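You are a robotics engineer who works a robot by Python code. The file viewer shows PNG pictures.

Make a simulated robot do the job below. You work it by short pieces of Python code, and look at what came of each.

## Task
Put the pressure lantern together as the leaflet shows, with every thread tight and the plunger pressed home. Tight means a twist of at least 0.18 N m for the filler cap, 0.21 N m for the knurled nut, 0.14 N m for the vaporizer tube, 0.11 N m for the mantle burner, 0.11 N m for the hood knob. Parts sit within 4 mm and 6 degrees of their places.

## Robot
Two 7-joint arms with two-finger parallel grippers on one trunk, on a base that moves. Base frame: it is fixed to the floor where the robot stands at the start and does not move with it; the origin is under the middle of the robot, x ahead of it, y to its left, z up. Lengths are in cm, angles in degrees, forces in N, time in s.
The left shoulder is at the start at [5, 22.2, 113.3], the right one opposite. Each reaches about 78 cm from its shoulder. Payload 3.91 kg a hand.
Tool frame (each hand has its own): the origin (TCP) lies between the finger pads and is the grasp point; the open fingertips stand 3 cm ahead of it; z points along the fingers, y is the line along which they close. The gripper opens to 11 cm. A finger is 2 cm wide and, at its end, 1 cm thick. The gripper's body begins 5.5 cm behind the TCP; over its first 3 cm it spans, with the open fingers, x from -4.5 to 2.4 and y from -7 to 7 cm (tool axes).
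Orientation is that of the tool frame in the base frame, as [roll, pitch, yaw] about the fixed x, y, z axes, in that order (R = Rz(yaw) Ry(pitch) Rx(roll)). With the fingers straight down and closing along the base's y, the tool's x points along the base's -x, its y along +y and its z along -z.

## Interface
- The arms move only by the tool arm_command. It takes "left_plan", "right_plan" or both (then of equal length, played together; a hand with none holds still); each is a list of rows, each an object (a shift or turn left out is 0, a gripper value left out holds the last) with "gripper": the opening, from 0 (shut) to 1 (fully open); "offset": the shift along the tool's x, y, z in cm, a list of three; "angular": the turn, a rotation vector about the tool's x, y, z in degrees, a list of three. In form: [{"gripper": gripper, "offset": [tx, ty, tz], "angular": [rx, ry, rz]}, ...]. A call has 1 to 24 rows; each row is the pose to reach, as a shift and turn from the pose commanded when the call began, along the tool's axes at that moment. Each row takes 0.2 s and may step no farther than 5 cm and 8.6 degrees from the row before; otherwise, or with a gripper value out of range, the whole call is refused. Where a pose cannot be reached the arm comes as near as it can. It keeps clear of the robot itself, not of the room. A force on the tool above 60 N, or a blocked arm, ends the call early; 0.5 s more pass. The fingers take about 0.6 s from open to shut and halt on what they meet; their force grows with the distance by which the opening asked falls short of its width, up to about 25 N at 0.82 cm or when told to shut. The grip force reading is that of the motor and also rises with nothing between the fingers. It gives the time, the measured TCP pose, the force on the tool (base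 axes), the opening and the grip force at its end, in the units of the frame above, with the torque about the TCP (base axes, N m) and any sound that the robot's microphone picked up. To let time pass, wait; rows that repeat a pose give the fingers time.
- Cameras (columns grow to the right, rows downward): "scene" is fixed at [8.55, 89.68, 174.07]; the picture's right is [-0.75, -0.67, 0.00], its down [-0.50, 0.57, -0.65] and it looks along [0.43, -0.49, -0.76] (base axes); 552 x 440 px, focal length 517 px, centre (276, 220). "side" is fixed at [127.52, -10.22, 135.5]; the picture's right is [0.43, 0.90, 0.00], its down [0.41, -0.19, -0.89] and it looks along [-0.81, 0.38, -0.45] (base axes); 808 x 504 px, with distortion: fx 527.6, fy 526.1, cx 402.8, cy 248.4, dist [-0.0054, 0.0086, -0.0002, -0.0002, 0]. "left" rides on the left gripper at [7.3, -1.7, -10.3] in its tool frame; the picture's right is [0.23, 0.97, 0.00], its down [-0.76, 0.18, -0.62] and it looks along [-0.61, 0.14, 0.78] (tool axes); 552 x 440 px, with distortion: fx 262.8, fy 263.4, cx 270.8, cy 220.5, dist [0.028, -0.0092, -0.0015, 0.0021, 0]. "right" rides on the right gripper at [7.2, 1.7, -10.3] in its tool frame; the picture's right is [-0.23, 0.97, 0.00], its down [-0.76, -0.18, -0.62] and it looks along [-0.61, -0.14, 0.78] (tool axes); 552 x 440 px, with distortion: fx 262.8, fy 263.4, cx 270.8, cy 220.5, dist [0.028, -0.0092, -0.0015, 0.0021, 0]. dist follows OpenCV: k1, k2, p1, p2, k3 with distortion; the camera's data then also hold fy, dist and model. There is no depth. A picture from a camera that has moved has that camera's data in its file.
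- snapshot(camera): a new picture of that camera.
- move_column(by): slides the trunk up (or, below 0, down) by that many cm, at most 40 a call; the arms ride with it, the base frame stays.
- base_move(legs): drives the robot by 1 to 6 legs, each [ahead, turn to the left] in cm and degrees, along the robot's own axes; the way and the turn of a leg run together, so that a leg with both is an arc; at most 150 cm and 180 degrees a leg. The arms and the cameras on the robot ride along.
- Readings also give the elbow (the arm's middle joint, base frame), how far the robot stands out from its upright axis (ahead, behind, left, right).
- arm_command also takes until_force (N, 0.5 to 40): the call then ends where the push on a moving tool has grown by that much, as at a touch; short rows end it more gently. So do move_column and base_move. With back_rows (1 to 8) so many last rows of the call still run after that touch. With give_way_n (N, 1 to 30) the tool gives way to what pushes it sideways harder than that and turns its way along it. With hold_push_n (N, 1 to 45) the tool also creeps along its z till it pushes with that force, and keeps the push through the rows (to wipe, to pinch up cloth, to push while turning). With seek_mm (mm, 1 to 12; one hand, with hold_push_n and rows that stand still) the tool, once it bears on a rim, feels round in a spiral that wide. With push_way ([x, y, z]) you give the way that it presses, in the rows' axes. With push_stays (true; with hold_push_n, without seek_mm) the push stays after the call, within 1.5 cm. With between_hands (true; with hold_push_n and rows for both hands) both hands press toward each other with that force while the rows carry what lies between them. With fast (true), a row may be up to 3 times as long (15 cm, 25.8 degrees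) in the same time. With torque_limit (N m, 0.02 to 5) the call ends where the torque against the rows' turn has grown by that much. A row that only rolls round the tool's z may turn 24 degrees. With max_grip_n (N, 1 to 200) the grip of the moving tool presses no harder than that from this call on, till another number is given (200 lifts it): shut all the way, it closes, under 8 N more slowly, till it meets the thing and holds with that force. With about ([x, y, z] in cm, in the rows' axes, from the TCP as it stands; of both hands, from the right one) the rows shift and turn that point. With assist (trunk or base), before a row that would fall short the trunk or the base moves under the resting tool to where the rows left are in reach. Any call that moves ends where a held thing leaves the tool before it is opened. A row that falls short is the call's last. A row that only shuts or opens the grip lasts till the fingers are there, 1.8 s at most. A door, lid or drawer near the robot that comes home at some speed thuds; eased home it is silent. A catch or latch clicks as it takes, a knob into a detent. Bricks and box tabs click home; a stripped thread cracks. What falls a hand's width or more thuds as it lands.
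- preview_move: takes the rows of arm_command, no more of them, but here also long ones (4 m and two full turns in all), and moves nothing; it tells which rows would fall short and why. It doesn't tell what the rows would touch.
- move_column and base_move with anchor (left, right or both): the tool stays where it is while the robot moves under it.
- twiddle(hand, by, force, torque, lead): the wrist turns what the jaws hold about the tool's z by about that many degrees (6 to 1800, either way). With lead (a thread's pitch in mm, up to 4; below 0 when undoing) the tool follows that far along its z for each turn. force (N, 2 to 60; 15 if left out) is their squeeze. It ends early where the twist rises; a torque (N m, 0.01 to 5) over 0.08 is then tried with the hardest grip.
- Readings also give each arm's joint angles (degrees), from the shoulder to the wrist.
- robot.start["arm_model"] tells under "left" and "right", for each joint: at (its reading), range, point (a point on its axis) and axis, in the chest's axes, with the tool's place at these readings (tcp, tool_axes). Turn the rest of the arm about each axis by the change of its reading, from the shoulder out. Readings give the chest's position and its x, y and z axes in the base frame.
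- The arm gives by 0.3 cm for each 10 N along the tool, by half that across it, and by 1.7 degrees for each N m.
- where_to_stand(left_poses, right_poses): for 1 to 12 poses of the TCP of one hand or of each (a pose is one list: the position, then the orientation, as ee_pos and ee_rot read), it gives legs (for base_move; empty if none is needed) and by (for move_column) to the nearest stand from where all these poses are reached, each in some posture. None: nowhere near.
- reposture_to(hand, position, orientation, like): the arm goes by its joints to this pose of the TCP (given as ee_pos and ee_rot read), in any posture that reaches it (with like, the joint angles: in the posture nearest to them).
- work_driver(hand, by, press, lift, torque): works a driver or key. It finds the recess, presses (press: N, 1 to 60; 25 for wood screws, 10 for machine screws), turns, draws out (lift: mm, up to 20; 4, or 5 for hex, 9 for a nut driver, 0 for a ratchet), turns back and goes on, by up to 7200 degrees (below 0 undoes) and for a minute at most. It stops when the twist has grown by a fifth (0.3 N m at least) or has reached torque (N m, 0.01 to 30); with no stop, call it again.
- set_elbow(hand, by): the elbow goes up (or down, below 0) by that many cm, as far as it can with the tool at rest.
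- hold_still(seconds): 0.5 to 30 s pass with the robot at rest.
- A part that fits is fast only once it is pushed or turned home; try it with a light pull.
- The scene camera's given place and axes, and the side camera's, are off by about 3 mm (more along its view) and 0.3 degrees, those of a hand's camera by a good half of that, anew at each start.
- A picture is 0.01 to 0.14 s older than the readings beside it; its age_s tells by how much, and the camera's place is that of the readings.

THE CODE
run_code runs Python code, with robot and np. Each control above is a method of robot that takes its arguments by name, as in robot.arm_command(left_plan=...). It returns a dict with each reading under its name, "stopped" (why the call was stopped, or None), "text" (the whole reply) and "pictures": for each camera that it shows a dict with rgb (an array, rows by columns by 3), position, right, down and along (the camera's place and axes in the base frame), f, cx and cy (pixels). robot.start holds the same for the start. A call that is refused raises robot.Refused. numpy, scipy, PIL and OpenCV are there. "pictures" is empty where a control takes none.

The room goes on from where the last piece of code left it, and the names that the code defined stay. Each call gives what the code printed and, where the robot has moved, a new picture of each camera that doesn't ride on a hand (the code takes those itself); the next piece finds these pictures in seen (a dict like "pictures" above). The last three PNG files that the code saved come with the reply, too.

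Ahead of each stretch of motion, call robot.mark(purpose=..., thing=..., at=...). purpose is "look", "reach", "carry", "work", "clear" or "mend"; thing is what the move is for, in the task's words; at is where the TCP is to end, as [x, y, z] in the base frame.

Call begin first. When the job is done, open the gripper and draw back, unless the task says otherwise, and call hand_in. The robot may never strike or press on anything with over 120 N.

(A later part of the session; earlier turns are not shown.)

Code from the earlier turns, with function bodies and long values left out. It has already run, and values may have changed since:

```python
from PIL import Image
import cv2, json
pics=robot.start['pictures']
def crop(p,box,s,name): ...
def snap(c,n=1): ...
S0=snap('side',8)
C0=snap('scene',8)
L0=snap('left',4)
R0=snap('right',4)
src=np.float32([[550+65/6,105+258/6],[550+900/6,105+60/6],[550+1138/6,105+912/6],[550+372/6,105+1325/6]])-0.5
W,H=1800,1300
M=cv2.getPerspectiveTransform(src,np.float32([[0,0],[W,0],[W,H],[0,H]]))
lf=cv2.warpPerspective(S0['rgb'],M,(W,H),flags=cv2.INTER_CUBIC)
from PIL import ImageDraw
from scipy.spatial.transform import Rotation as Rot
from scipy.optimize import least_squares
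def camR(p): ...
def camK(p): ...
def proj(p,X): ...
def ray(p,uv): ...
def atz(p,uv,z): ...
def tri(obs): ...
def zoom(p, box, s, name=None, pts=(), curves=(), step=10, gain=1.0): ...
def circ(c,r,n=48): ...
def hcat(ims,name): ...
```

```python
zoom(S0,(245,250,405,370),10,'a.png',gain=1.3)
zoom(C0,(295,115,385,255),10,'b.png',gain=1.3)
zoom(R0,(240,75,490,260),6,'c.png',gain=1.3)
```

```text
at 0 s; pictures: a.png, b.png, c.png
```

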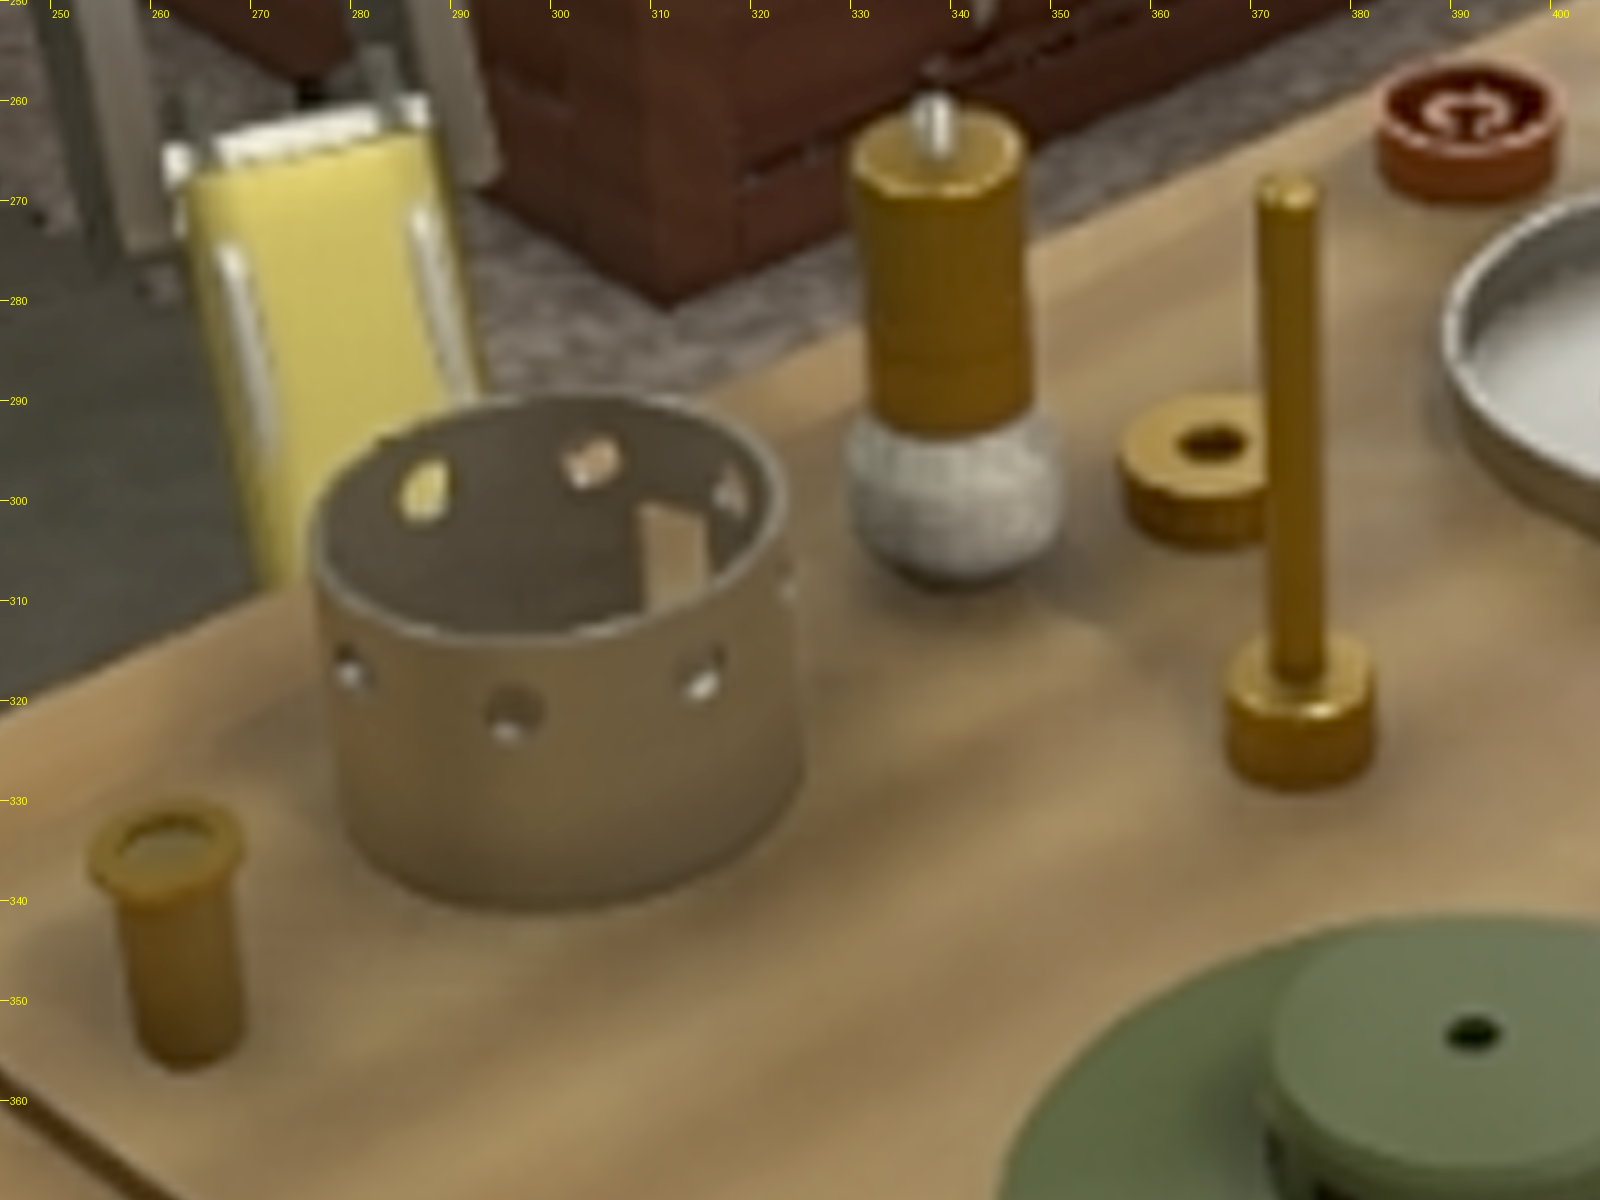

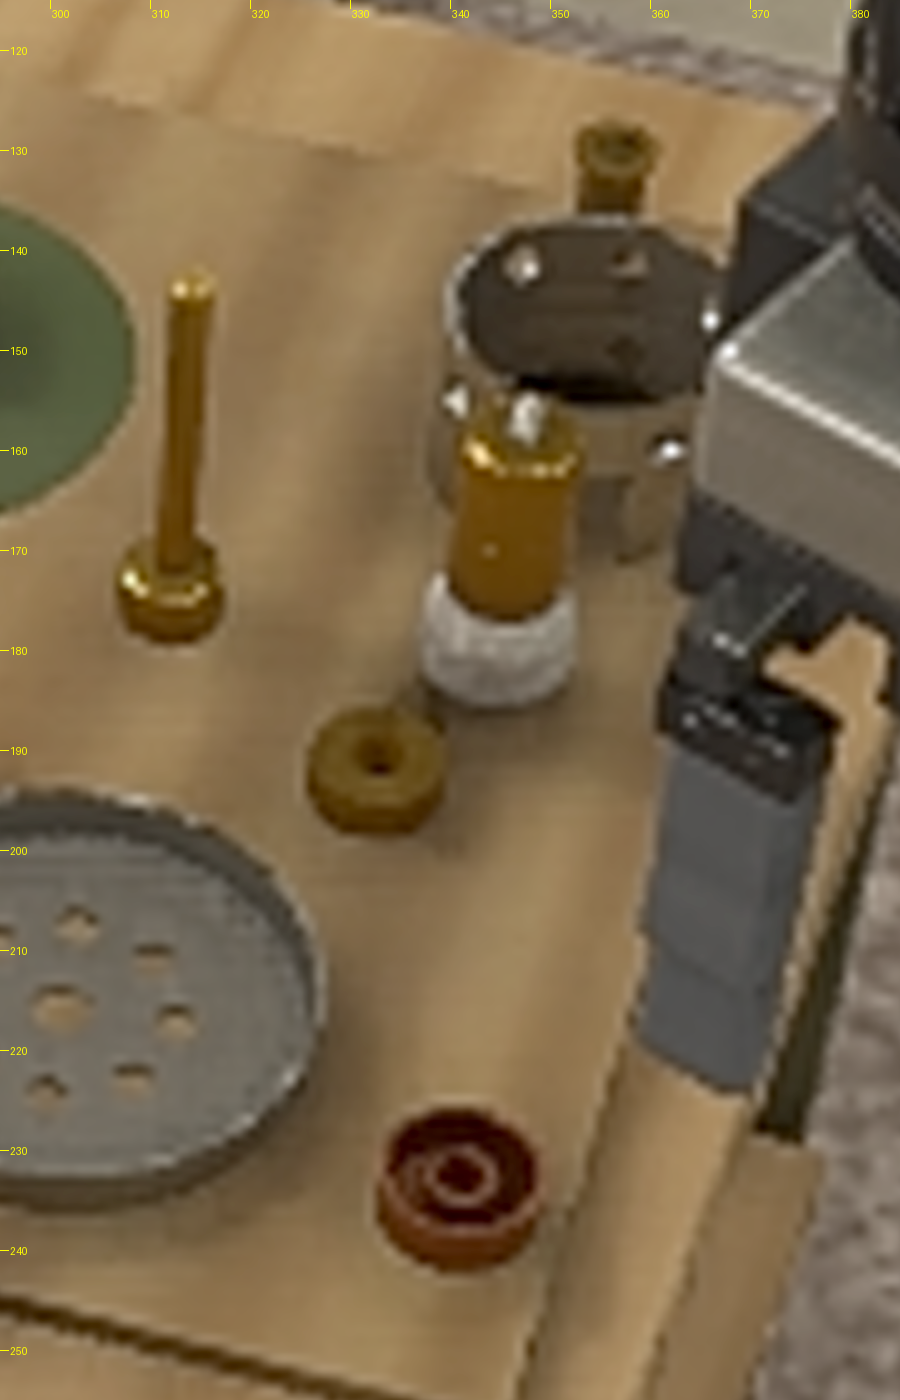

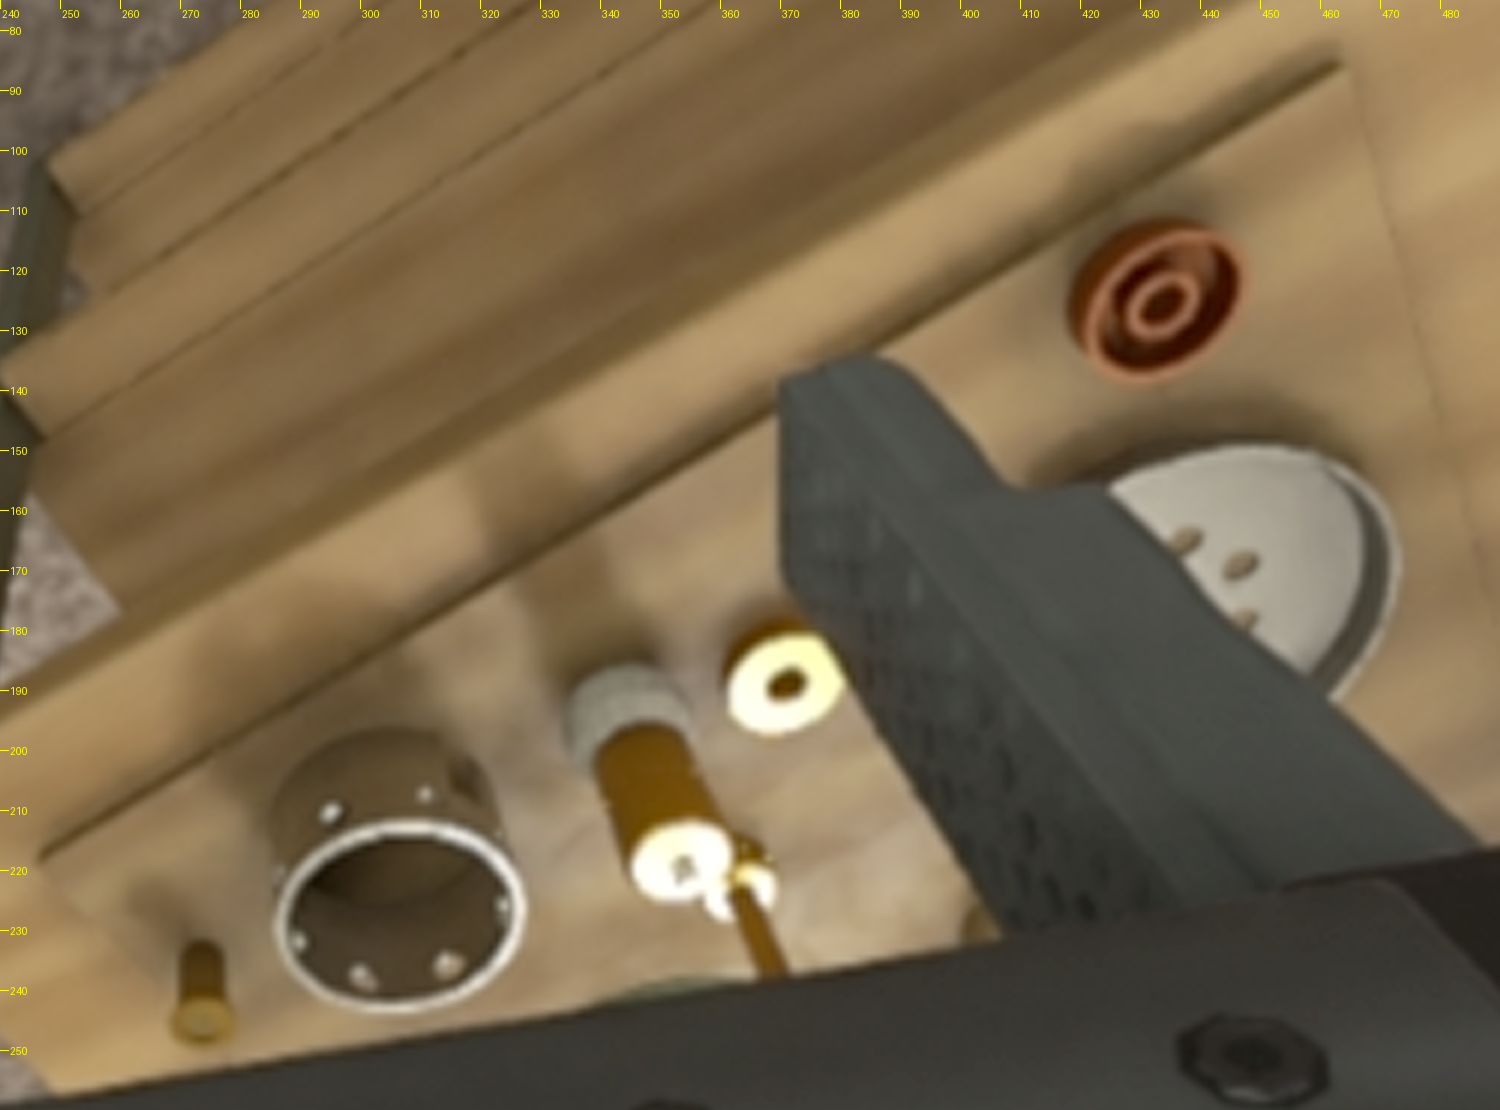

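```python
zoom(S0,(335,235,565,480),6,'a.png',gain=1.3)
zoom(C0,(190,105,335,245),10,'b.png',gain=1.3)
zoom(L0,(0,120,280,270),6,'c.png',gain=1.3)
```

```text
at 0 s; pictures: a.png, b.png, c.png
```

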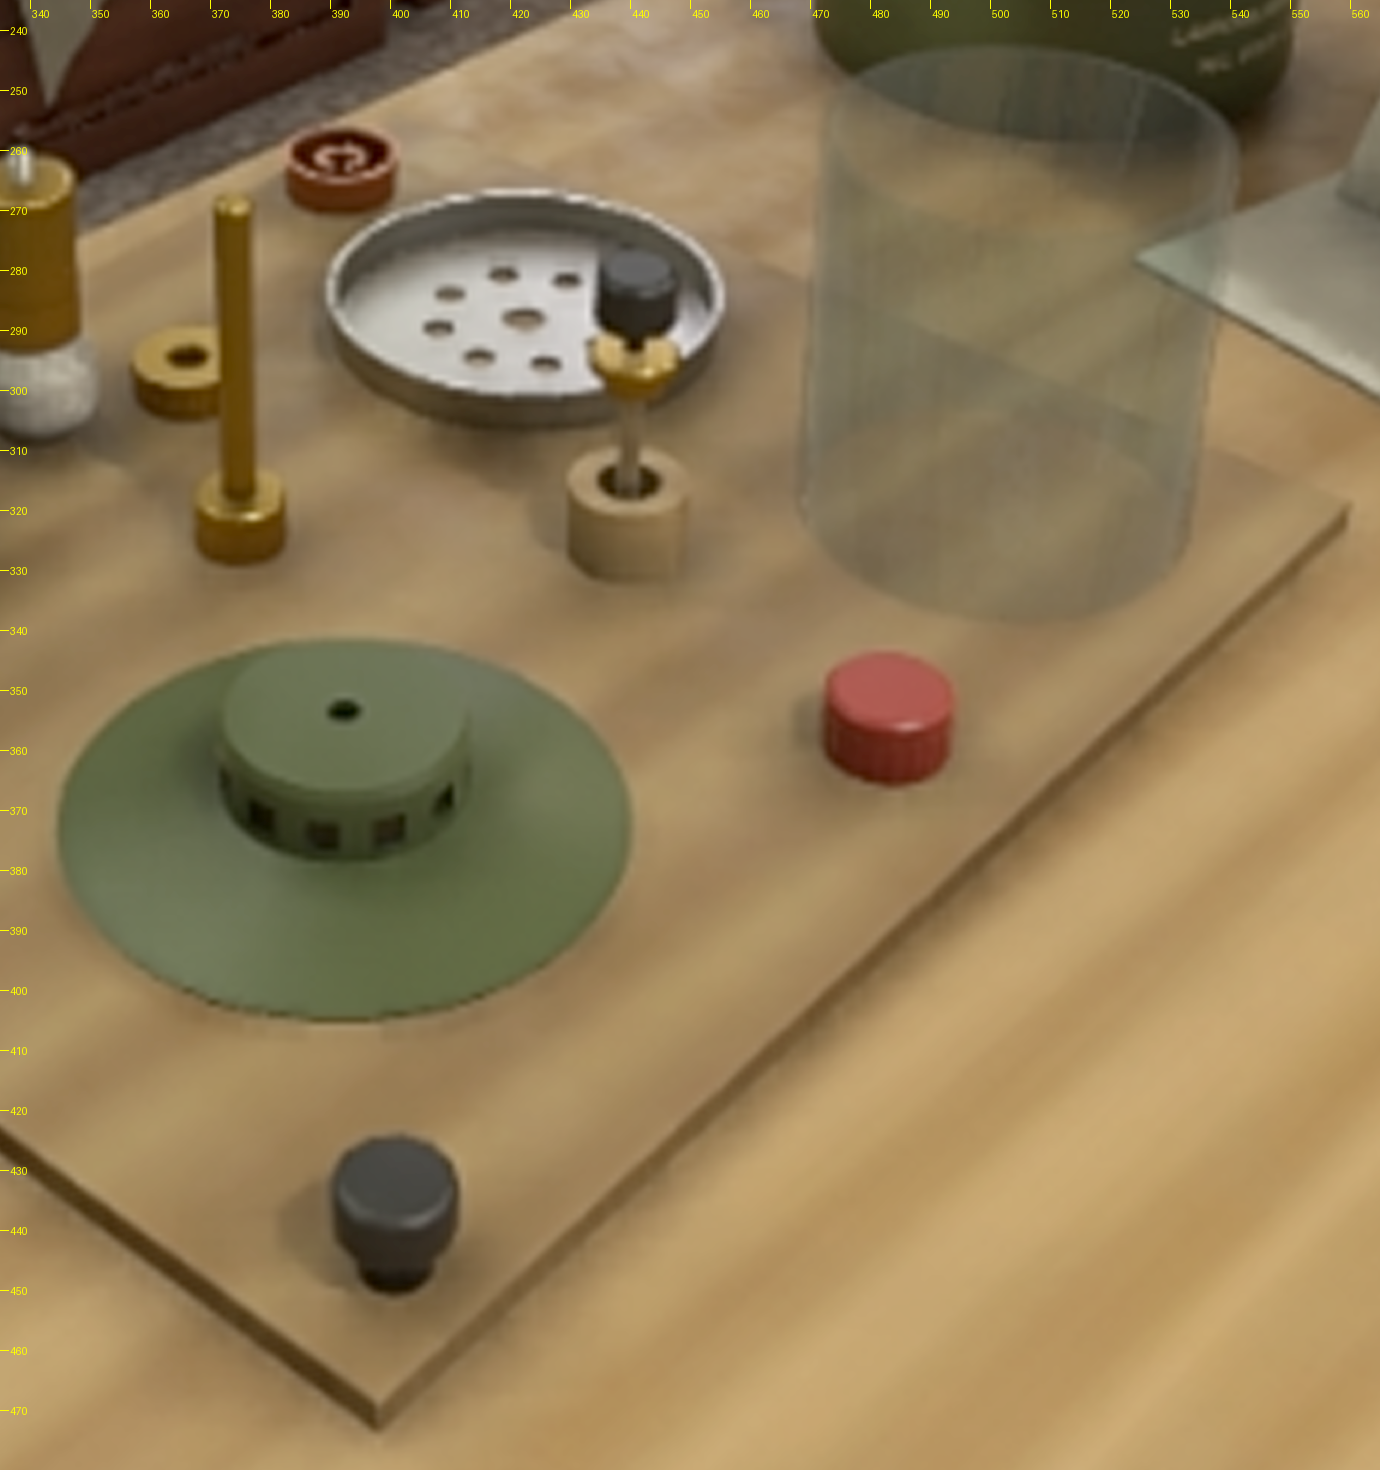

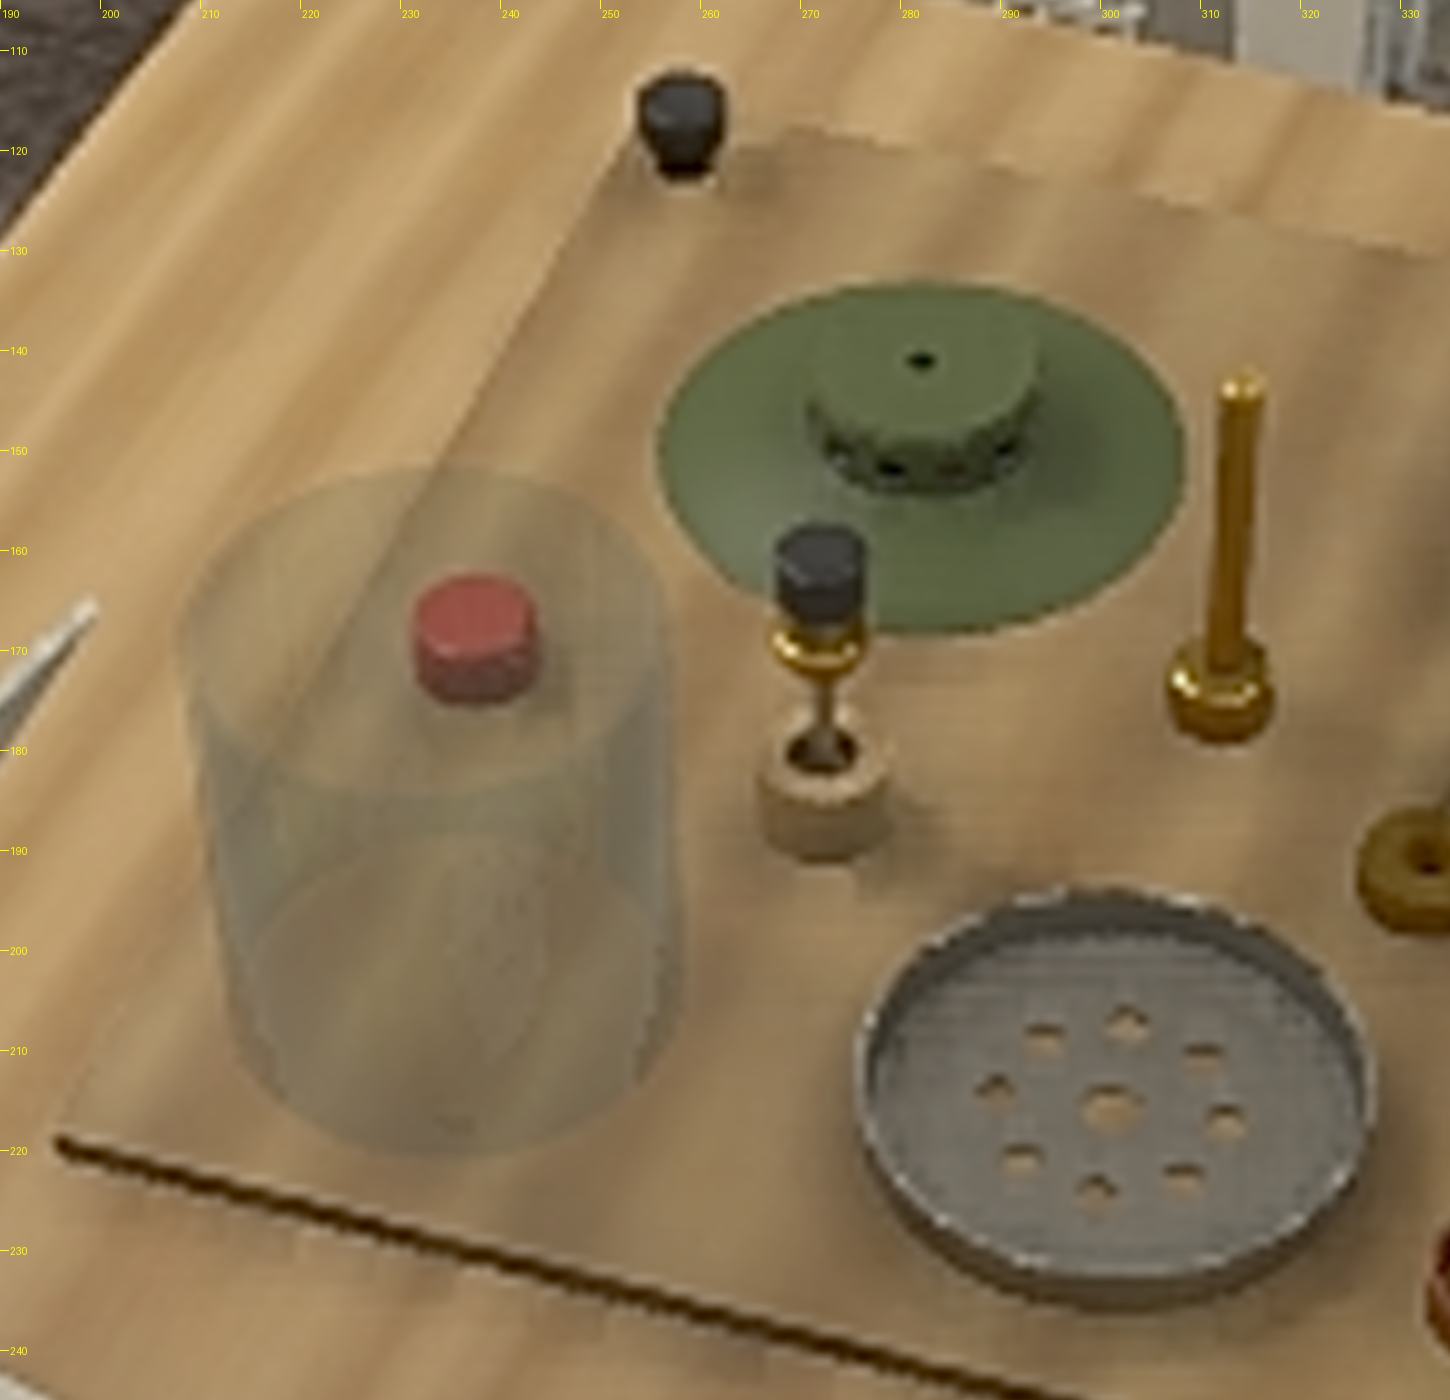

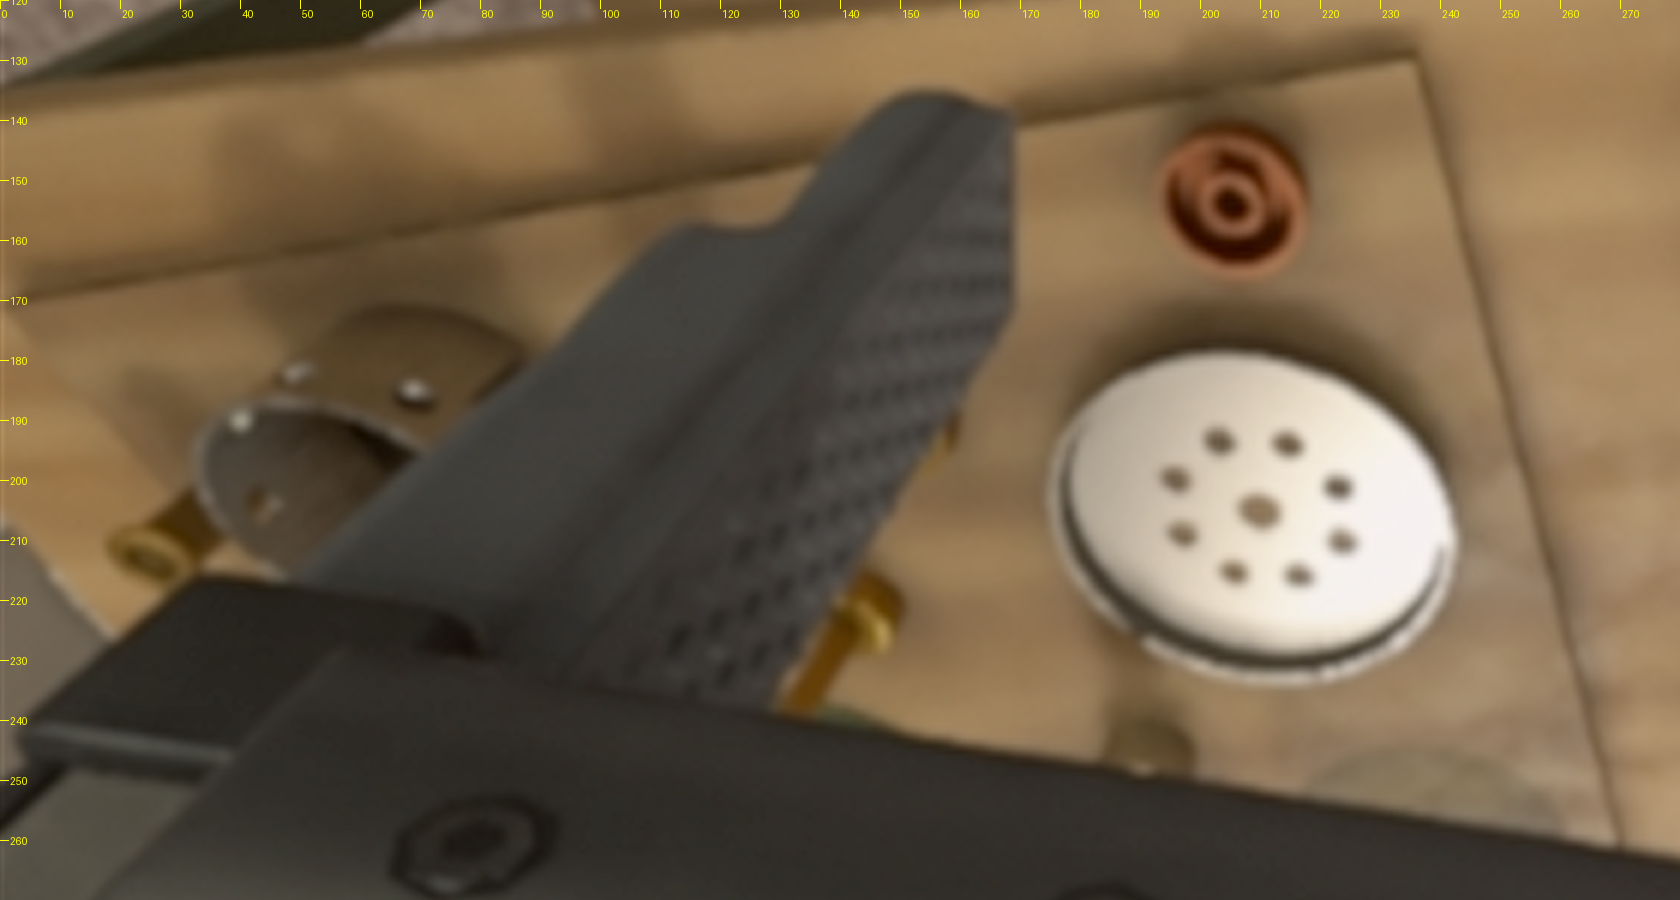

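```python
obs={
'tip':dict(S=(516.25,177.3),C=(252.9,282.7)),
'shoulder':dict(S=(514.7,191.0),C=(253.5,292.9)),
'fuel':dict(S=(496.5,212.1),C=(266.8,278.2),L=(350.9,210.6)),
'pump':dict(S=(529.2,197.8),C=(240.2,328.5),L=(433,205.2)),
'valve':dict(S=(544.2,209),C=(218.2,285.6)),
'strainer':dict(S=(261.8,334.7),C=(356.7,130),R=(273.8,245.2),L=(25,212.5)),
'collar':dict(S=(299.8,301.6),R=(306.8,227.5),C=(354.5,146)),
'burner':dict(S=(338.8,265.2),R=(353.5,218.3),C=(347,158.5)),
'nut':dict(S=(366.2,294.3),C=(332.8,190.5),R=(371,188.8)),
'vap':dict(S=(373.8,268.8),C=(314.1,143.6)),
'cup':dict(S=(391.8,260.8),C=(341.2,232.3),R=(433.8,125.7),L=(205.3,154)),
'tray':dict(S=(422.2,288),C=(301.1,215.7),L=(209.8,205.2)),
'hood':dict(S=(392.3,353.3),C=(282.1,141)),
'plunger':dict(S=(441.2,280),C=(272,160.2)),
'cap':dict(S=(483.2,350),C=(237.5,166.2)),
'knob':dict(S=(401,431.7),C=(258.2,114.8)),
'globe':dict(S=(507.5,258.3),C=(232.5,168)),
'bc1':dict(S=(559.7,319.2),C=(195.5,218.5)),
'bc2':dict(R=(463.7,86.7),L=(235.8,130.5)),
}
cams=dict(S=S0,C=C0,L=L0,R=R0)
P={}
for k,o in obs.items():
    X,e=tri([(cams[c],uv) for c,uv in o.items()]); P[k]=X; print(k,X,e)
def adj(p,d):
    # d: shift (3, in camera axes), rotation (3, deg in camera axes)
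    R=camR(p); q=dict(p)
    q['position']=p['position']+R.T@np.asarray(d[:3])
    R2=Rot.from_rotvec(np.radians(d[3:6])).as_matrix()@R
    q['right'],q['down'],q['along']=R2
    return q
names=list(obs); cn=list(cams)
sig=dict(S=[.25,.25,.4,.25,.25,.25],C=[.25,.25,.4,.25,.25,.25],L=[.14,.14,.2,.15,.15,.15],R=[.14,.14,.2,.15,.15,.15])
def res(x):
    r=[];cc={}
    for i,c in enumerate(cn):
        d=x[6*i:6*i+6]; cc[c]=adj(cams[c],d); r+=list(d/np.array(sig[c]))
    for j,k in enumerate(names):
        X=x[24+3*j:27+3*j]
        for c,uv in obs[k].items(): r+=list((proj(cc[c],X)-uv)/(0.35 if k not in('globe','valve','bc1','bc2') else 1.0))
    return np.array(r)
x0=np.concatenate([np.zeros(24)]+[P[k] for k in names])
s=least_squares(res,x0)
D={c:s.x[6*i:6*i+6] for i,c in enumerate(cn)}
print(D, s.cost)
cov=np.linalg.inv(s.jac.T@s.jac)
for j,k in enumerate(names):
    P[k]=s.x[24+3*j:27+3*j]; print(k,P[k],np.sqrt(np.diag(cov))[24+3*j:27+3*j],[np.round(proj(adj(cams[c],D[c]),P[k])-uv,1) for c,uv in obs[k].items()])
```

```text
tip [44.551 54.934 99.623] [array([1.1, 0.1]), array([ 1.2, -0.2])]
shoulder [44.455 54.999 96.587] [array([1.2, 0.2]), array([ 1.3, -0.2])]
fuel [46.376 49.502 93.517] [array([1.3, 0.4]), array([ 1.1, -1. ]), array([ 0.5, -0.7])]
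pump [42.711 60.488 93.59 ] [array([ 1.3, -0.1]), array([ 0.9, -0.8]), array([ 0. , -1.1])]
valve [51.255 57.376 94.704] [array([0.8, 0.1]), array([ 0.9, -0.1])]
strainer [61.96  -1.669 89.235] [array([2.1, 0.9]), array([ 1.2, -1.2]), array([-0.1,  0.8]), array([ 1.3, -1.3])]
collar [57.708  5.32  90.573] [array([2.1, 0.9]), array([-0.2,  0.7]), array([ 1.4, -0.2])]
burner [54.676 12.952 93.721] [array([1.8, 1.2]), array([0.4, 0.1]), array([ 1.6, -0.8])]
nut [54.52  17.586 86.836] [array([1.6, 0.9]), array([ 1.4, -0.6]), array([0.3, 0. ])]
vap [61.963 16.199 96.027] [array([2. , 0.8]), array([ 1.3, -0.6])]
cup [45.467 26.513 86.972] [array([1.4, 0.9]), array([ 1.1, -1. ]), array([1. , 0.5]), array([-0.1, -1.4])]
tray [55.626 27.99  86.115] [array([1.8, 0.5]), array([ 0.9, -1.3]), array([ 0.3, -1.2])]
hood [73.499 14.031 88.795] [array([2.2, 0.7]), array([ 1.2, -0.4])]
plunger [66.662 25.407 94.277] [array([1.8, 0.5]), array([ 1.2, -0.4])]
cap [76.604 27.079 87.293] [array([1.4, 0.3]), array([ 0.8, -0.1])]
knob [86.112  9.404 87.718] [array([2.1, 0.7]), array([ 1. , -0.3])]
globe [69.313 35.362 97.154] [array([0.8, 0.1]), array([ 0.6, -0.1])]
bc1 [73.103 44.435 85.463] [array([1. , 0.1]), array([ 0.7, -0. ])]
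bc2 [41.533 30.523 85.187] [array([0., 1.]), array([ 0.1, -0.9])]
{'S': array([ 0.083,  0.057,  0.261,  0.089, -0.146,  0.029]), 'C': array([ 0.047, -0.021, -0.271, -0.107, -0.052, -0.077]), 'L': array([-0.027, -0.098,  0.223, -0.109, -0.032, -0.013]), 'R': array([ 0.001,  0.117, -0.194,  0.082, -0.018, -0.058])} 8.6395602858194
tip [44.807 54.845 99.494] [0.155 0.154 0.178] [array([-0.1, -0. ]), array([-0.1,  0. ])]
shoulder [44.707 54.921 96.464] [0.155 0.156 0.183] [array([0., 0.]), array([ 0., -0.])]
fuel [46.494 49.462 93.347] [0.145 0.142 0.177] [array([-0.1,  0.2]), array([0.2, 0. ]), array([0.2, 0.2])]
pump [42.835 60.481 93.421] [0.146 0.163 0.184] [array([ 0.1, -0.3]), array([-0.1,  0.1]), array([-0.2, -0.1])]
valve [51.532 57.271 94.602] [0.238 0.224 0.25 ] [array([-0.2, -0. ]), array([-0.2,  0. ])]
strainer [62.002 -1.642 89.25 ] [0.171 0.144 0.184] [array([-0.1, -0.1]), array([-0. , -0.1]), array([ 0. , -0.1]), array([0.1, 0. ])]
collar [57.833  5.33  90.635] [0.164 0.133 0.181] [array([ 0.1, -0.1]), array([-0.3,  0.3]), array([-0. ,  0.5])]
burner [54.825 12.952 93.792] [0.153 0.123 0.171] [array([0.1, 0.1]), array([ 0.1, -0.1]), array([ 0.1, -0.2])]
nut [54.678 17.596 86.902] [0.155 0.127 0.188] [array([ 0.1, -0. ]), array([ 0. , -0.1]), array([-0. , -0.1])]
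vap [62.132 16.135 96.072] [0.169 0.13  0.166] [array([0., 0.]), array([ 0.1, -0. ])]
cup [45.546 26.554 86.947] [0.138 0.123 0.188] [array([-0.1,  0.1]), array([-0.2, -0.1]), array([0.2, 0. ]), array([-0.1, -0.1])]
tray [55.691 27.973 86.036] [0.157 0.129 0.186] [array([0.1, 0. ]), array([-0. , -0.2]), array([ 0. , -0.2])]
hood [73.672 13.941 88.917] [0.189 0.138 0.182] [array([0.1, 0. ]), array([ 0.2, -0.1])]
plunger [66.889 25.283 94.324] [0.175 0.135 0.164] [array([0.1, 0. ]), array([ 0.1, -0. ])]
cap [76.848 26.949 87.401] [0.194 0.149 0.18 ] [array([-0.1, -0. ]), array([-0.2,  0. ])]
knob [86.28   9.319 87.921] [0.211 0.148 0.194] [array([-0., -0.]), array([-0.1,  0. ])]
globe [69.62  35.213 97.174] [0.259 0.219 0.212] [array([-0.4, -0.1]), array([-0.6,  0.1])]
bc1 [73.386 44.283 85.512] [0.259 0.237 0.247] [array([-0.1, -0. ]), array([-0.2,  0. ])]
bc2 [41.47  30.544 85.402] [0.19  0.183 0.372] [array([0. , 0.1]), array([ 0. , -0.1])]
at 0 s; pictures: none, as the robot has not moved
```

```python
def fix(p,c): return adj(p,D[c])
Sa,Ca,La,Ra=[fix(cams[c],c) for c in 'SCLR']
ZB=85.5
model={
'strainer':[(1.1,89.25),(1.1,89.05),(0.8,89.0),(0.8,ZB)],
'collar':[(3.6,90.6),(3.6,ZB)],
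'burner':[(1.4,93.8),(1.4,88.7),(1.8,87.2),(0.3,95.2)],
'nut':[(1.6,86.9),(1.6,ZB),(0.55,86.9)],
'vap':[(0.5,96.07),(1.25,87.3),(1.25,ZB)],
'cup':[(1.8,86.95),(1.8,ZB),(0.65,86.95)],
'tray':[(5.7,87.2),(5.7,85.9),(0.6,86.03)],
'hood':[(2.9,88.9),(2.9,87.3),(6.5,ZB+.2)],
'plunger':[(1.0,94.3),(1.0,92.8),(1.15,91.8),(1.55,88.0),(1.55,ZB)],
'cap':[(1.5,87.4),(1.5,ZB)],
'knob':[(1.2,87.9),(1.2,86.7),(0.7,ZB)],
'globe':[(5.0,97.2),(5.0,ZB)],
}
def mc(k,n=32): return [circ([P[k][0],P[k][1],z],r,n if r>1 else 12) for r,z in model[k]]
cur=sum([mc(k) for k in model],[])
zoom(Sa,(245,250,405,370),10,'a.png',gain=1.3,curves=cur)
zoom(Sa,(335,235,565,460),7,'b.png',gain=1.3,curves=cur)
F=np.array([44.7,54.95])
fc=[circ([*F,85.1],8.5),circ([*F,91.3],8.5),circ([*F,92.2],7.7),circ([*F,92.2],3.15),circ([*F,92.6],3.05),circ([*F,96.46],1.05,16),circ([*F,92.6],1.05,16),circ([*F,98.3],0.6,12),circ([*F,99.5],0.4,12),circ(P['fuel'],1.15,16),circ(P['pump'],1.15,16)]
zoom(Sa,(465,170,565,260),12,'c.png',gain=1.3,curves=fc)
```

```text
at 0 s; pictures: a.png, b.png, c.png
```

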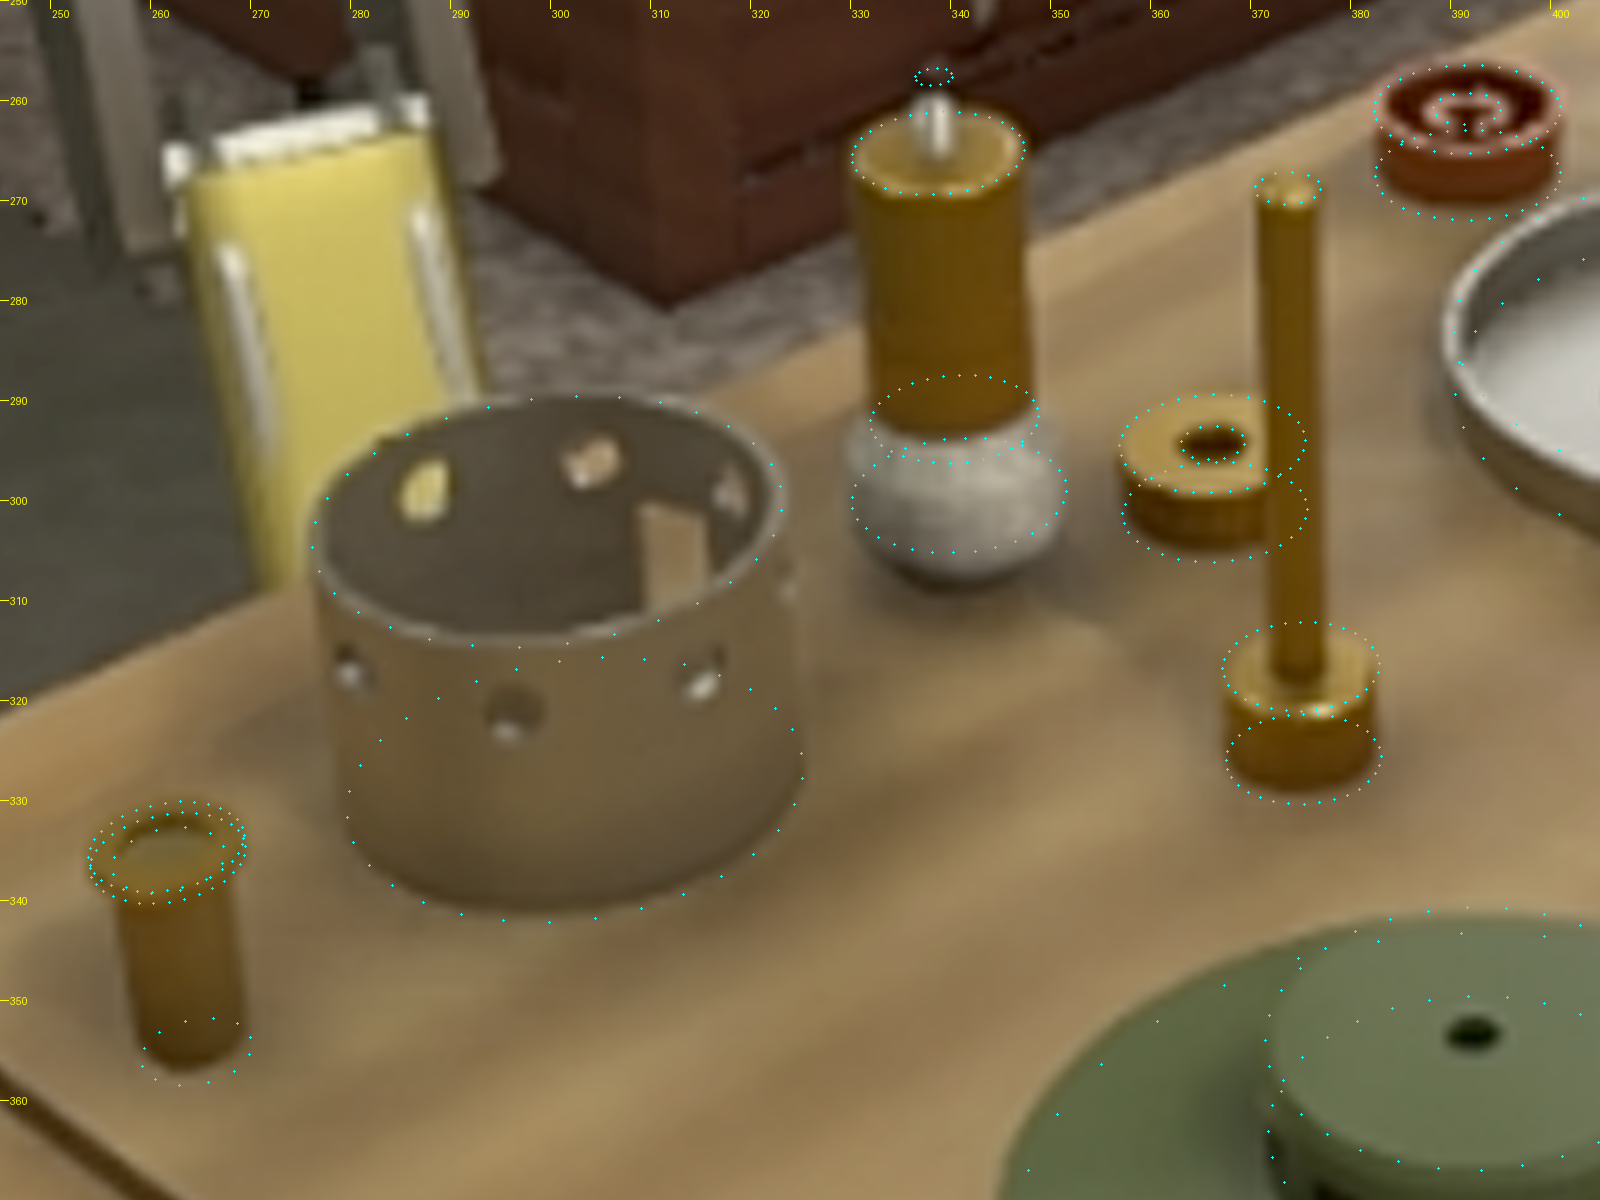

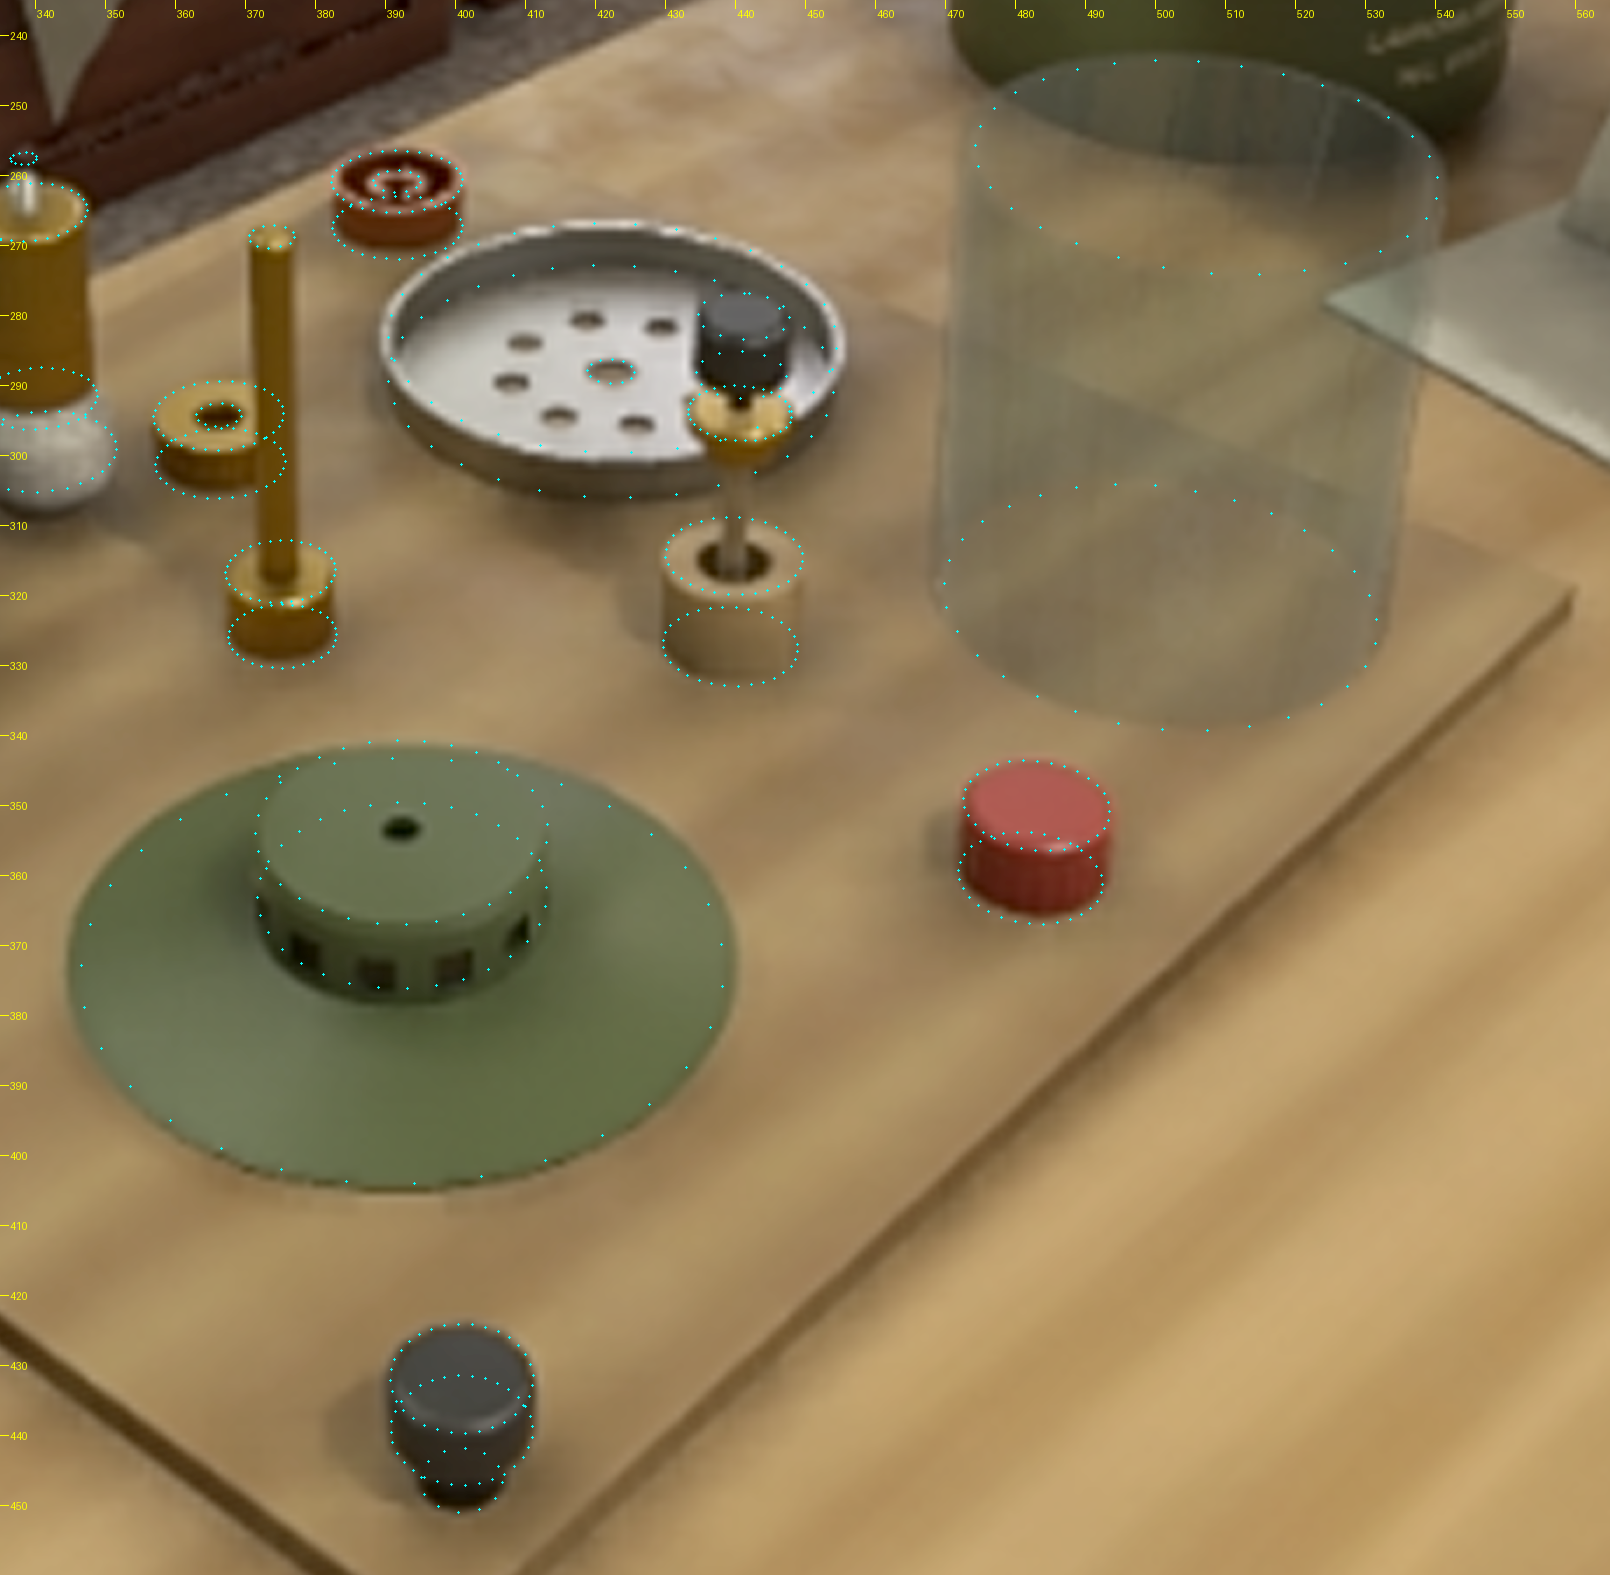

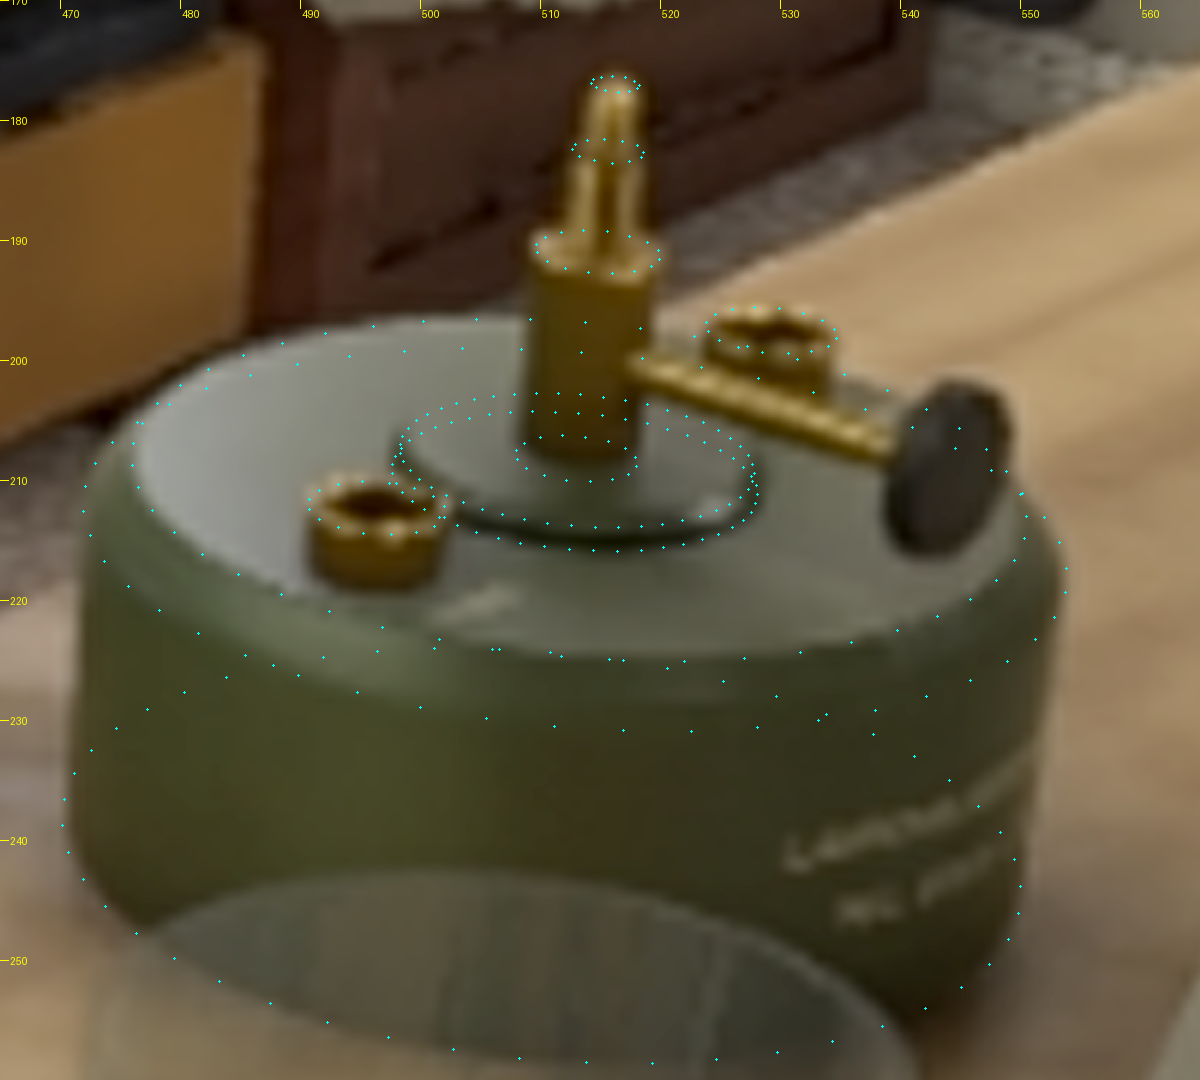

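```python
zoom(S0,(0,0,420,504),3,'a.png',gain=1.6,step=50)
zoom(C0,(280,0,552,440),3.4,'b.png',gain=1.6,step=50)
th=np.radians(23.3); U=np.array([np.cos(th),np.sin(th),0]); V=np.array([-np.sin(th),np.cos(th),0])
for nm,p,uv in [('corner',Sa,(177,355)),('edge',Sa,(400,249)),('edge',Ca,(357,255)),('edge',Ca,(305,430)),('farcorner',Ca,(222,90)),('far',Sa,(786,218)),('stand',Sa,(524,277.5)),('stand',Sa,(611,325.5)),('stand',Ca,(228.5,263)),('stand',Ca,(83,436))]:
    X=atz(p,uv,85.2); print(nm,X,X@U,X@V)
X,e=tri([(Sa,(560.8,148)),(Ca,(199,165.5))]); print('leaf top',X,e)
for k in ['knob','cap','globe','hood','strainer','plunger']:
    pose=[P[k][0],P[k][1],89.5,180,0,180+23]
    print(k,robot.where_to_stand(right_poses=[pose])['text'])
    print(k,robot.where_to_stand(left_poses=[pose])['text'])
```

```text
corner [ 55.97  -13.442  85.2  ] 46.08888255247217 -34.484661685773034
edge [38.549 31.598 85.2  ] 47.903495766138434 13.773601322708878
edge [39.898 28.098 85.2  ] 47.758043743171186 10.024966492222662
edge [24.815 63.96  85.2  ] 48.090456782708344 48.928748311808434
farcorner [104.481   5.285  85.2  ] 98.05044880984339 -36.47338397755085
far [ 62.922 121.17   85.2  ] 105.7188015101922 86.39950776834739
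stand [59.29  47.749 85.2  ] 73.34179490802826 20.403409492467965
stand [78.054 51.005 85.2  ] 91.86319474625664 15.971087573097735
stand [59.066 47.956 85.2  ] 73.21788212737474 20.68123161251666
stand [51.967 89.386 85.2  ] 83.0851889272564 61.54118770518494
leaf top [ 63.292  48.592 111.255] [array([-0.2,  0. ]), array([-0.2,  0. ])]
knob legs: [[0.0, -33.7], [27.04, 0.0], [0.0, 123.7]]
by: 0.0
knob legs: [[0.0, -33.7], [27.04, 0.0], [0.0, -26.3]]
by: 0.0
cap legs: [[15.0, 0.0], [0.0, 90.0]]
by: 0.0
cap legs: [[15.0, 0.0], [0.0, -30.0]]
by: 0.0
globe legs: [[0.0, 71.6], [23.72, 0.0], [0.0, -11.6]]
by: 0.0
globe legs: [[15.0, 0.0], [0.0, -15.0]]
by: 0.0
hood legs: [[0.0, 45.0], [10.61, 0.0], [0.0, 15.0]]
by: 0.0
hood legs: [[0.0, -33.7], [27.04, 0.0], [0.0, 33.7]]
by: 0.0
strainer legs: [[15.0, 0.0]]
by: 0.0
strainer legs: [[0.0, -26.6], [16.77, 0.0], [0.0, 26.6]]
by: 0.0
plunger legs: [[0.0, 45.0], [10.61, 0.0], [0.0, 15.0]]
by: 0.0
plunger legs: [[15.0, 0.0]]
by: 0.0
at 0 s; pictures: scene, side, a.png, b.png
```

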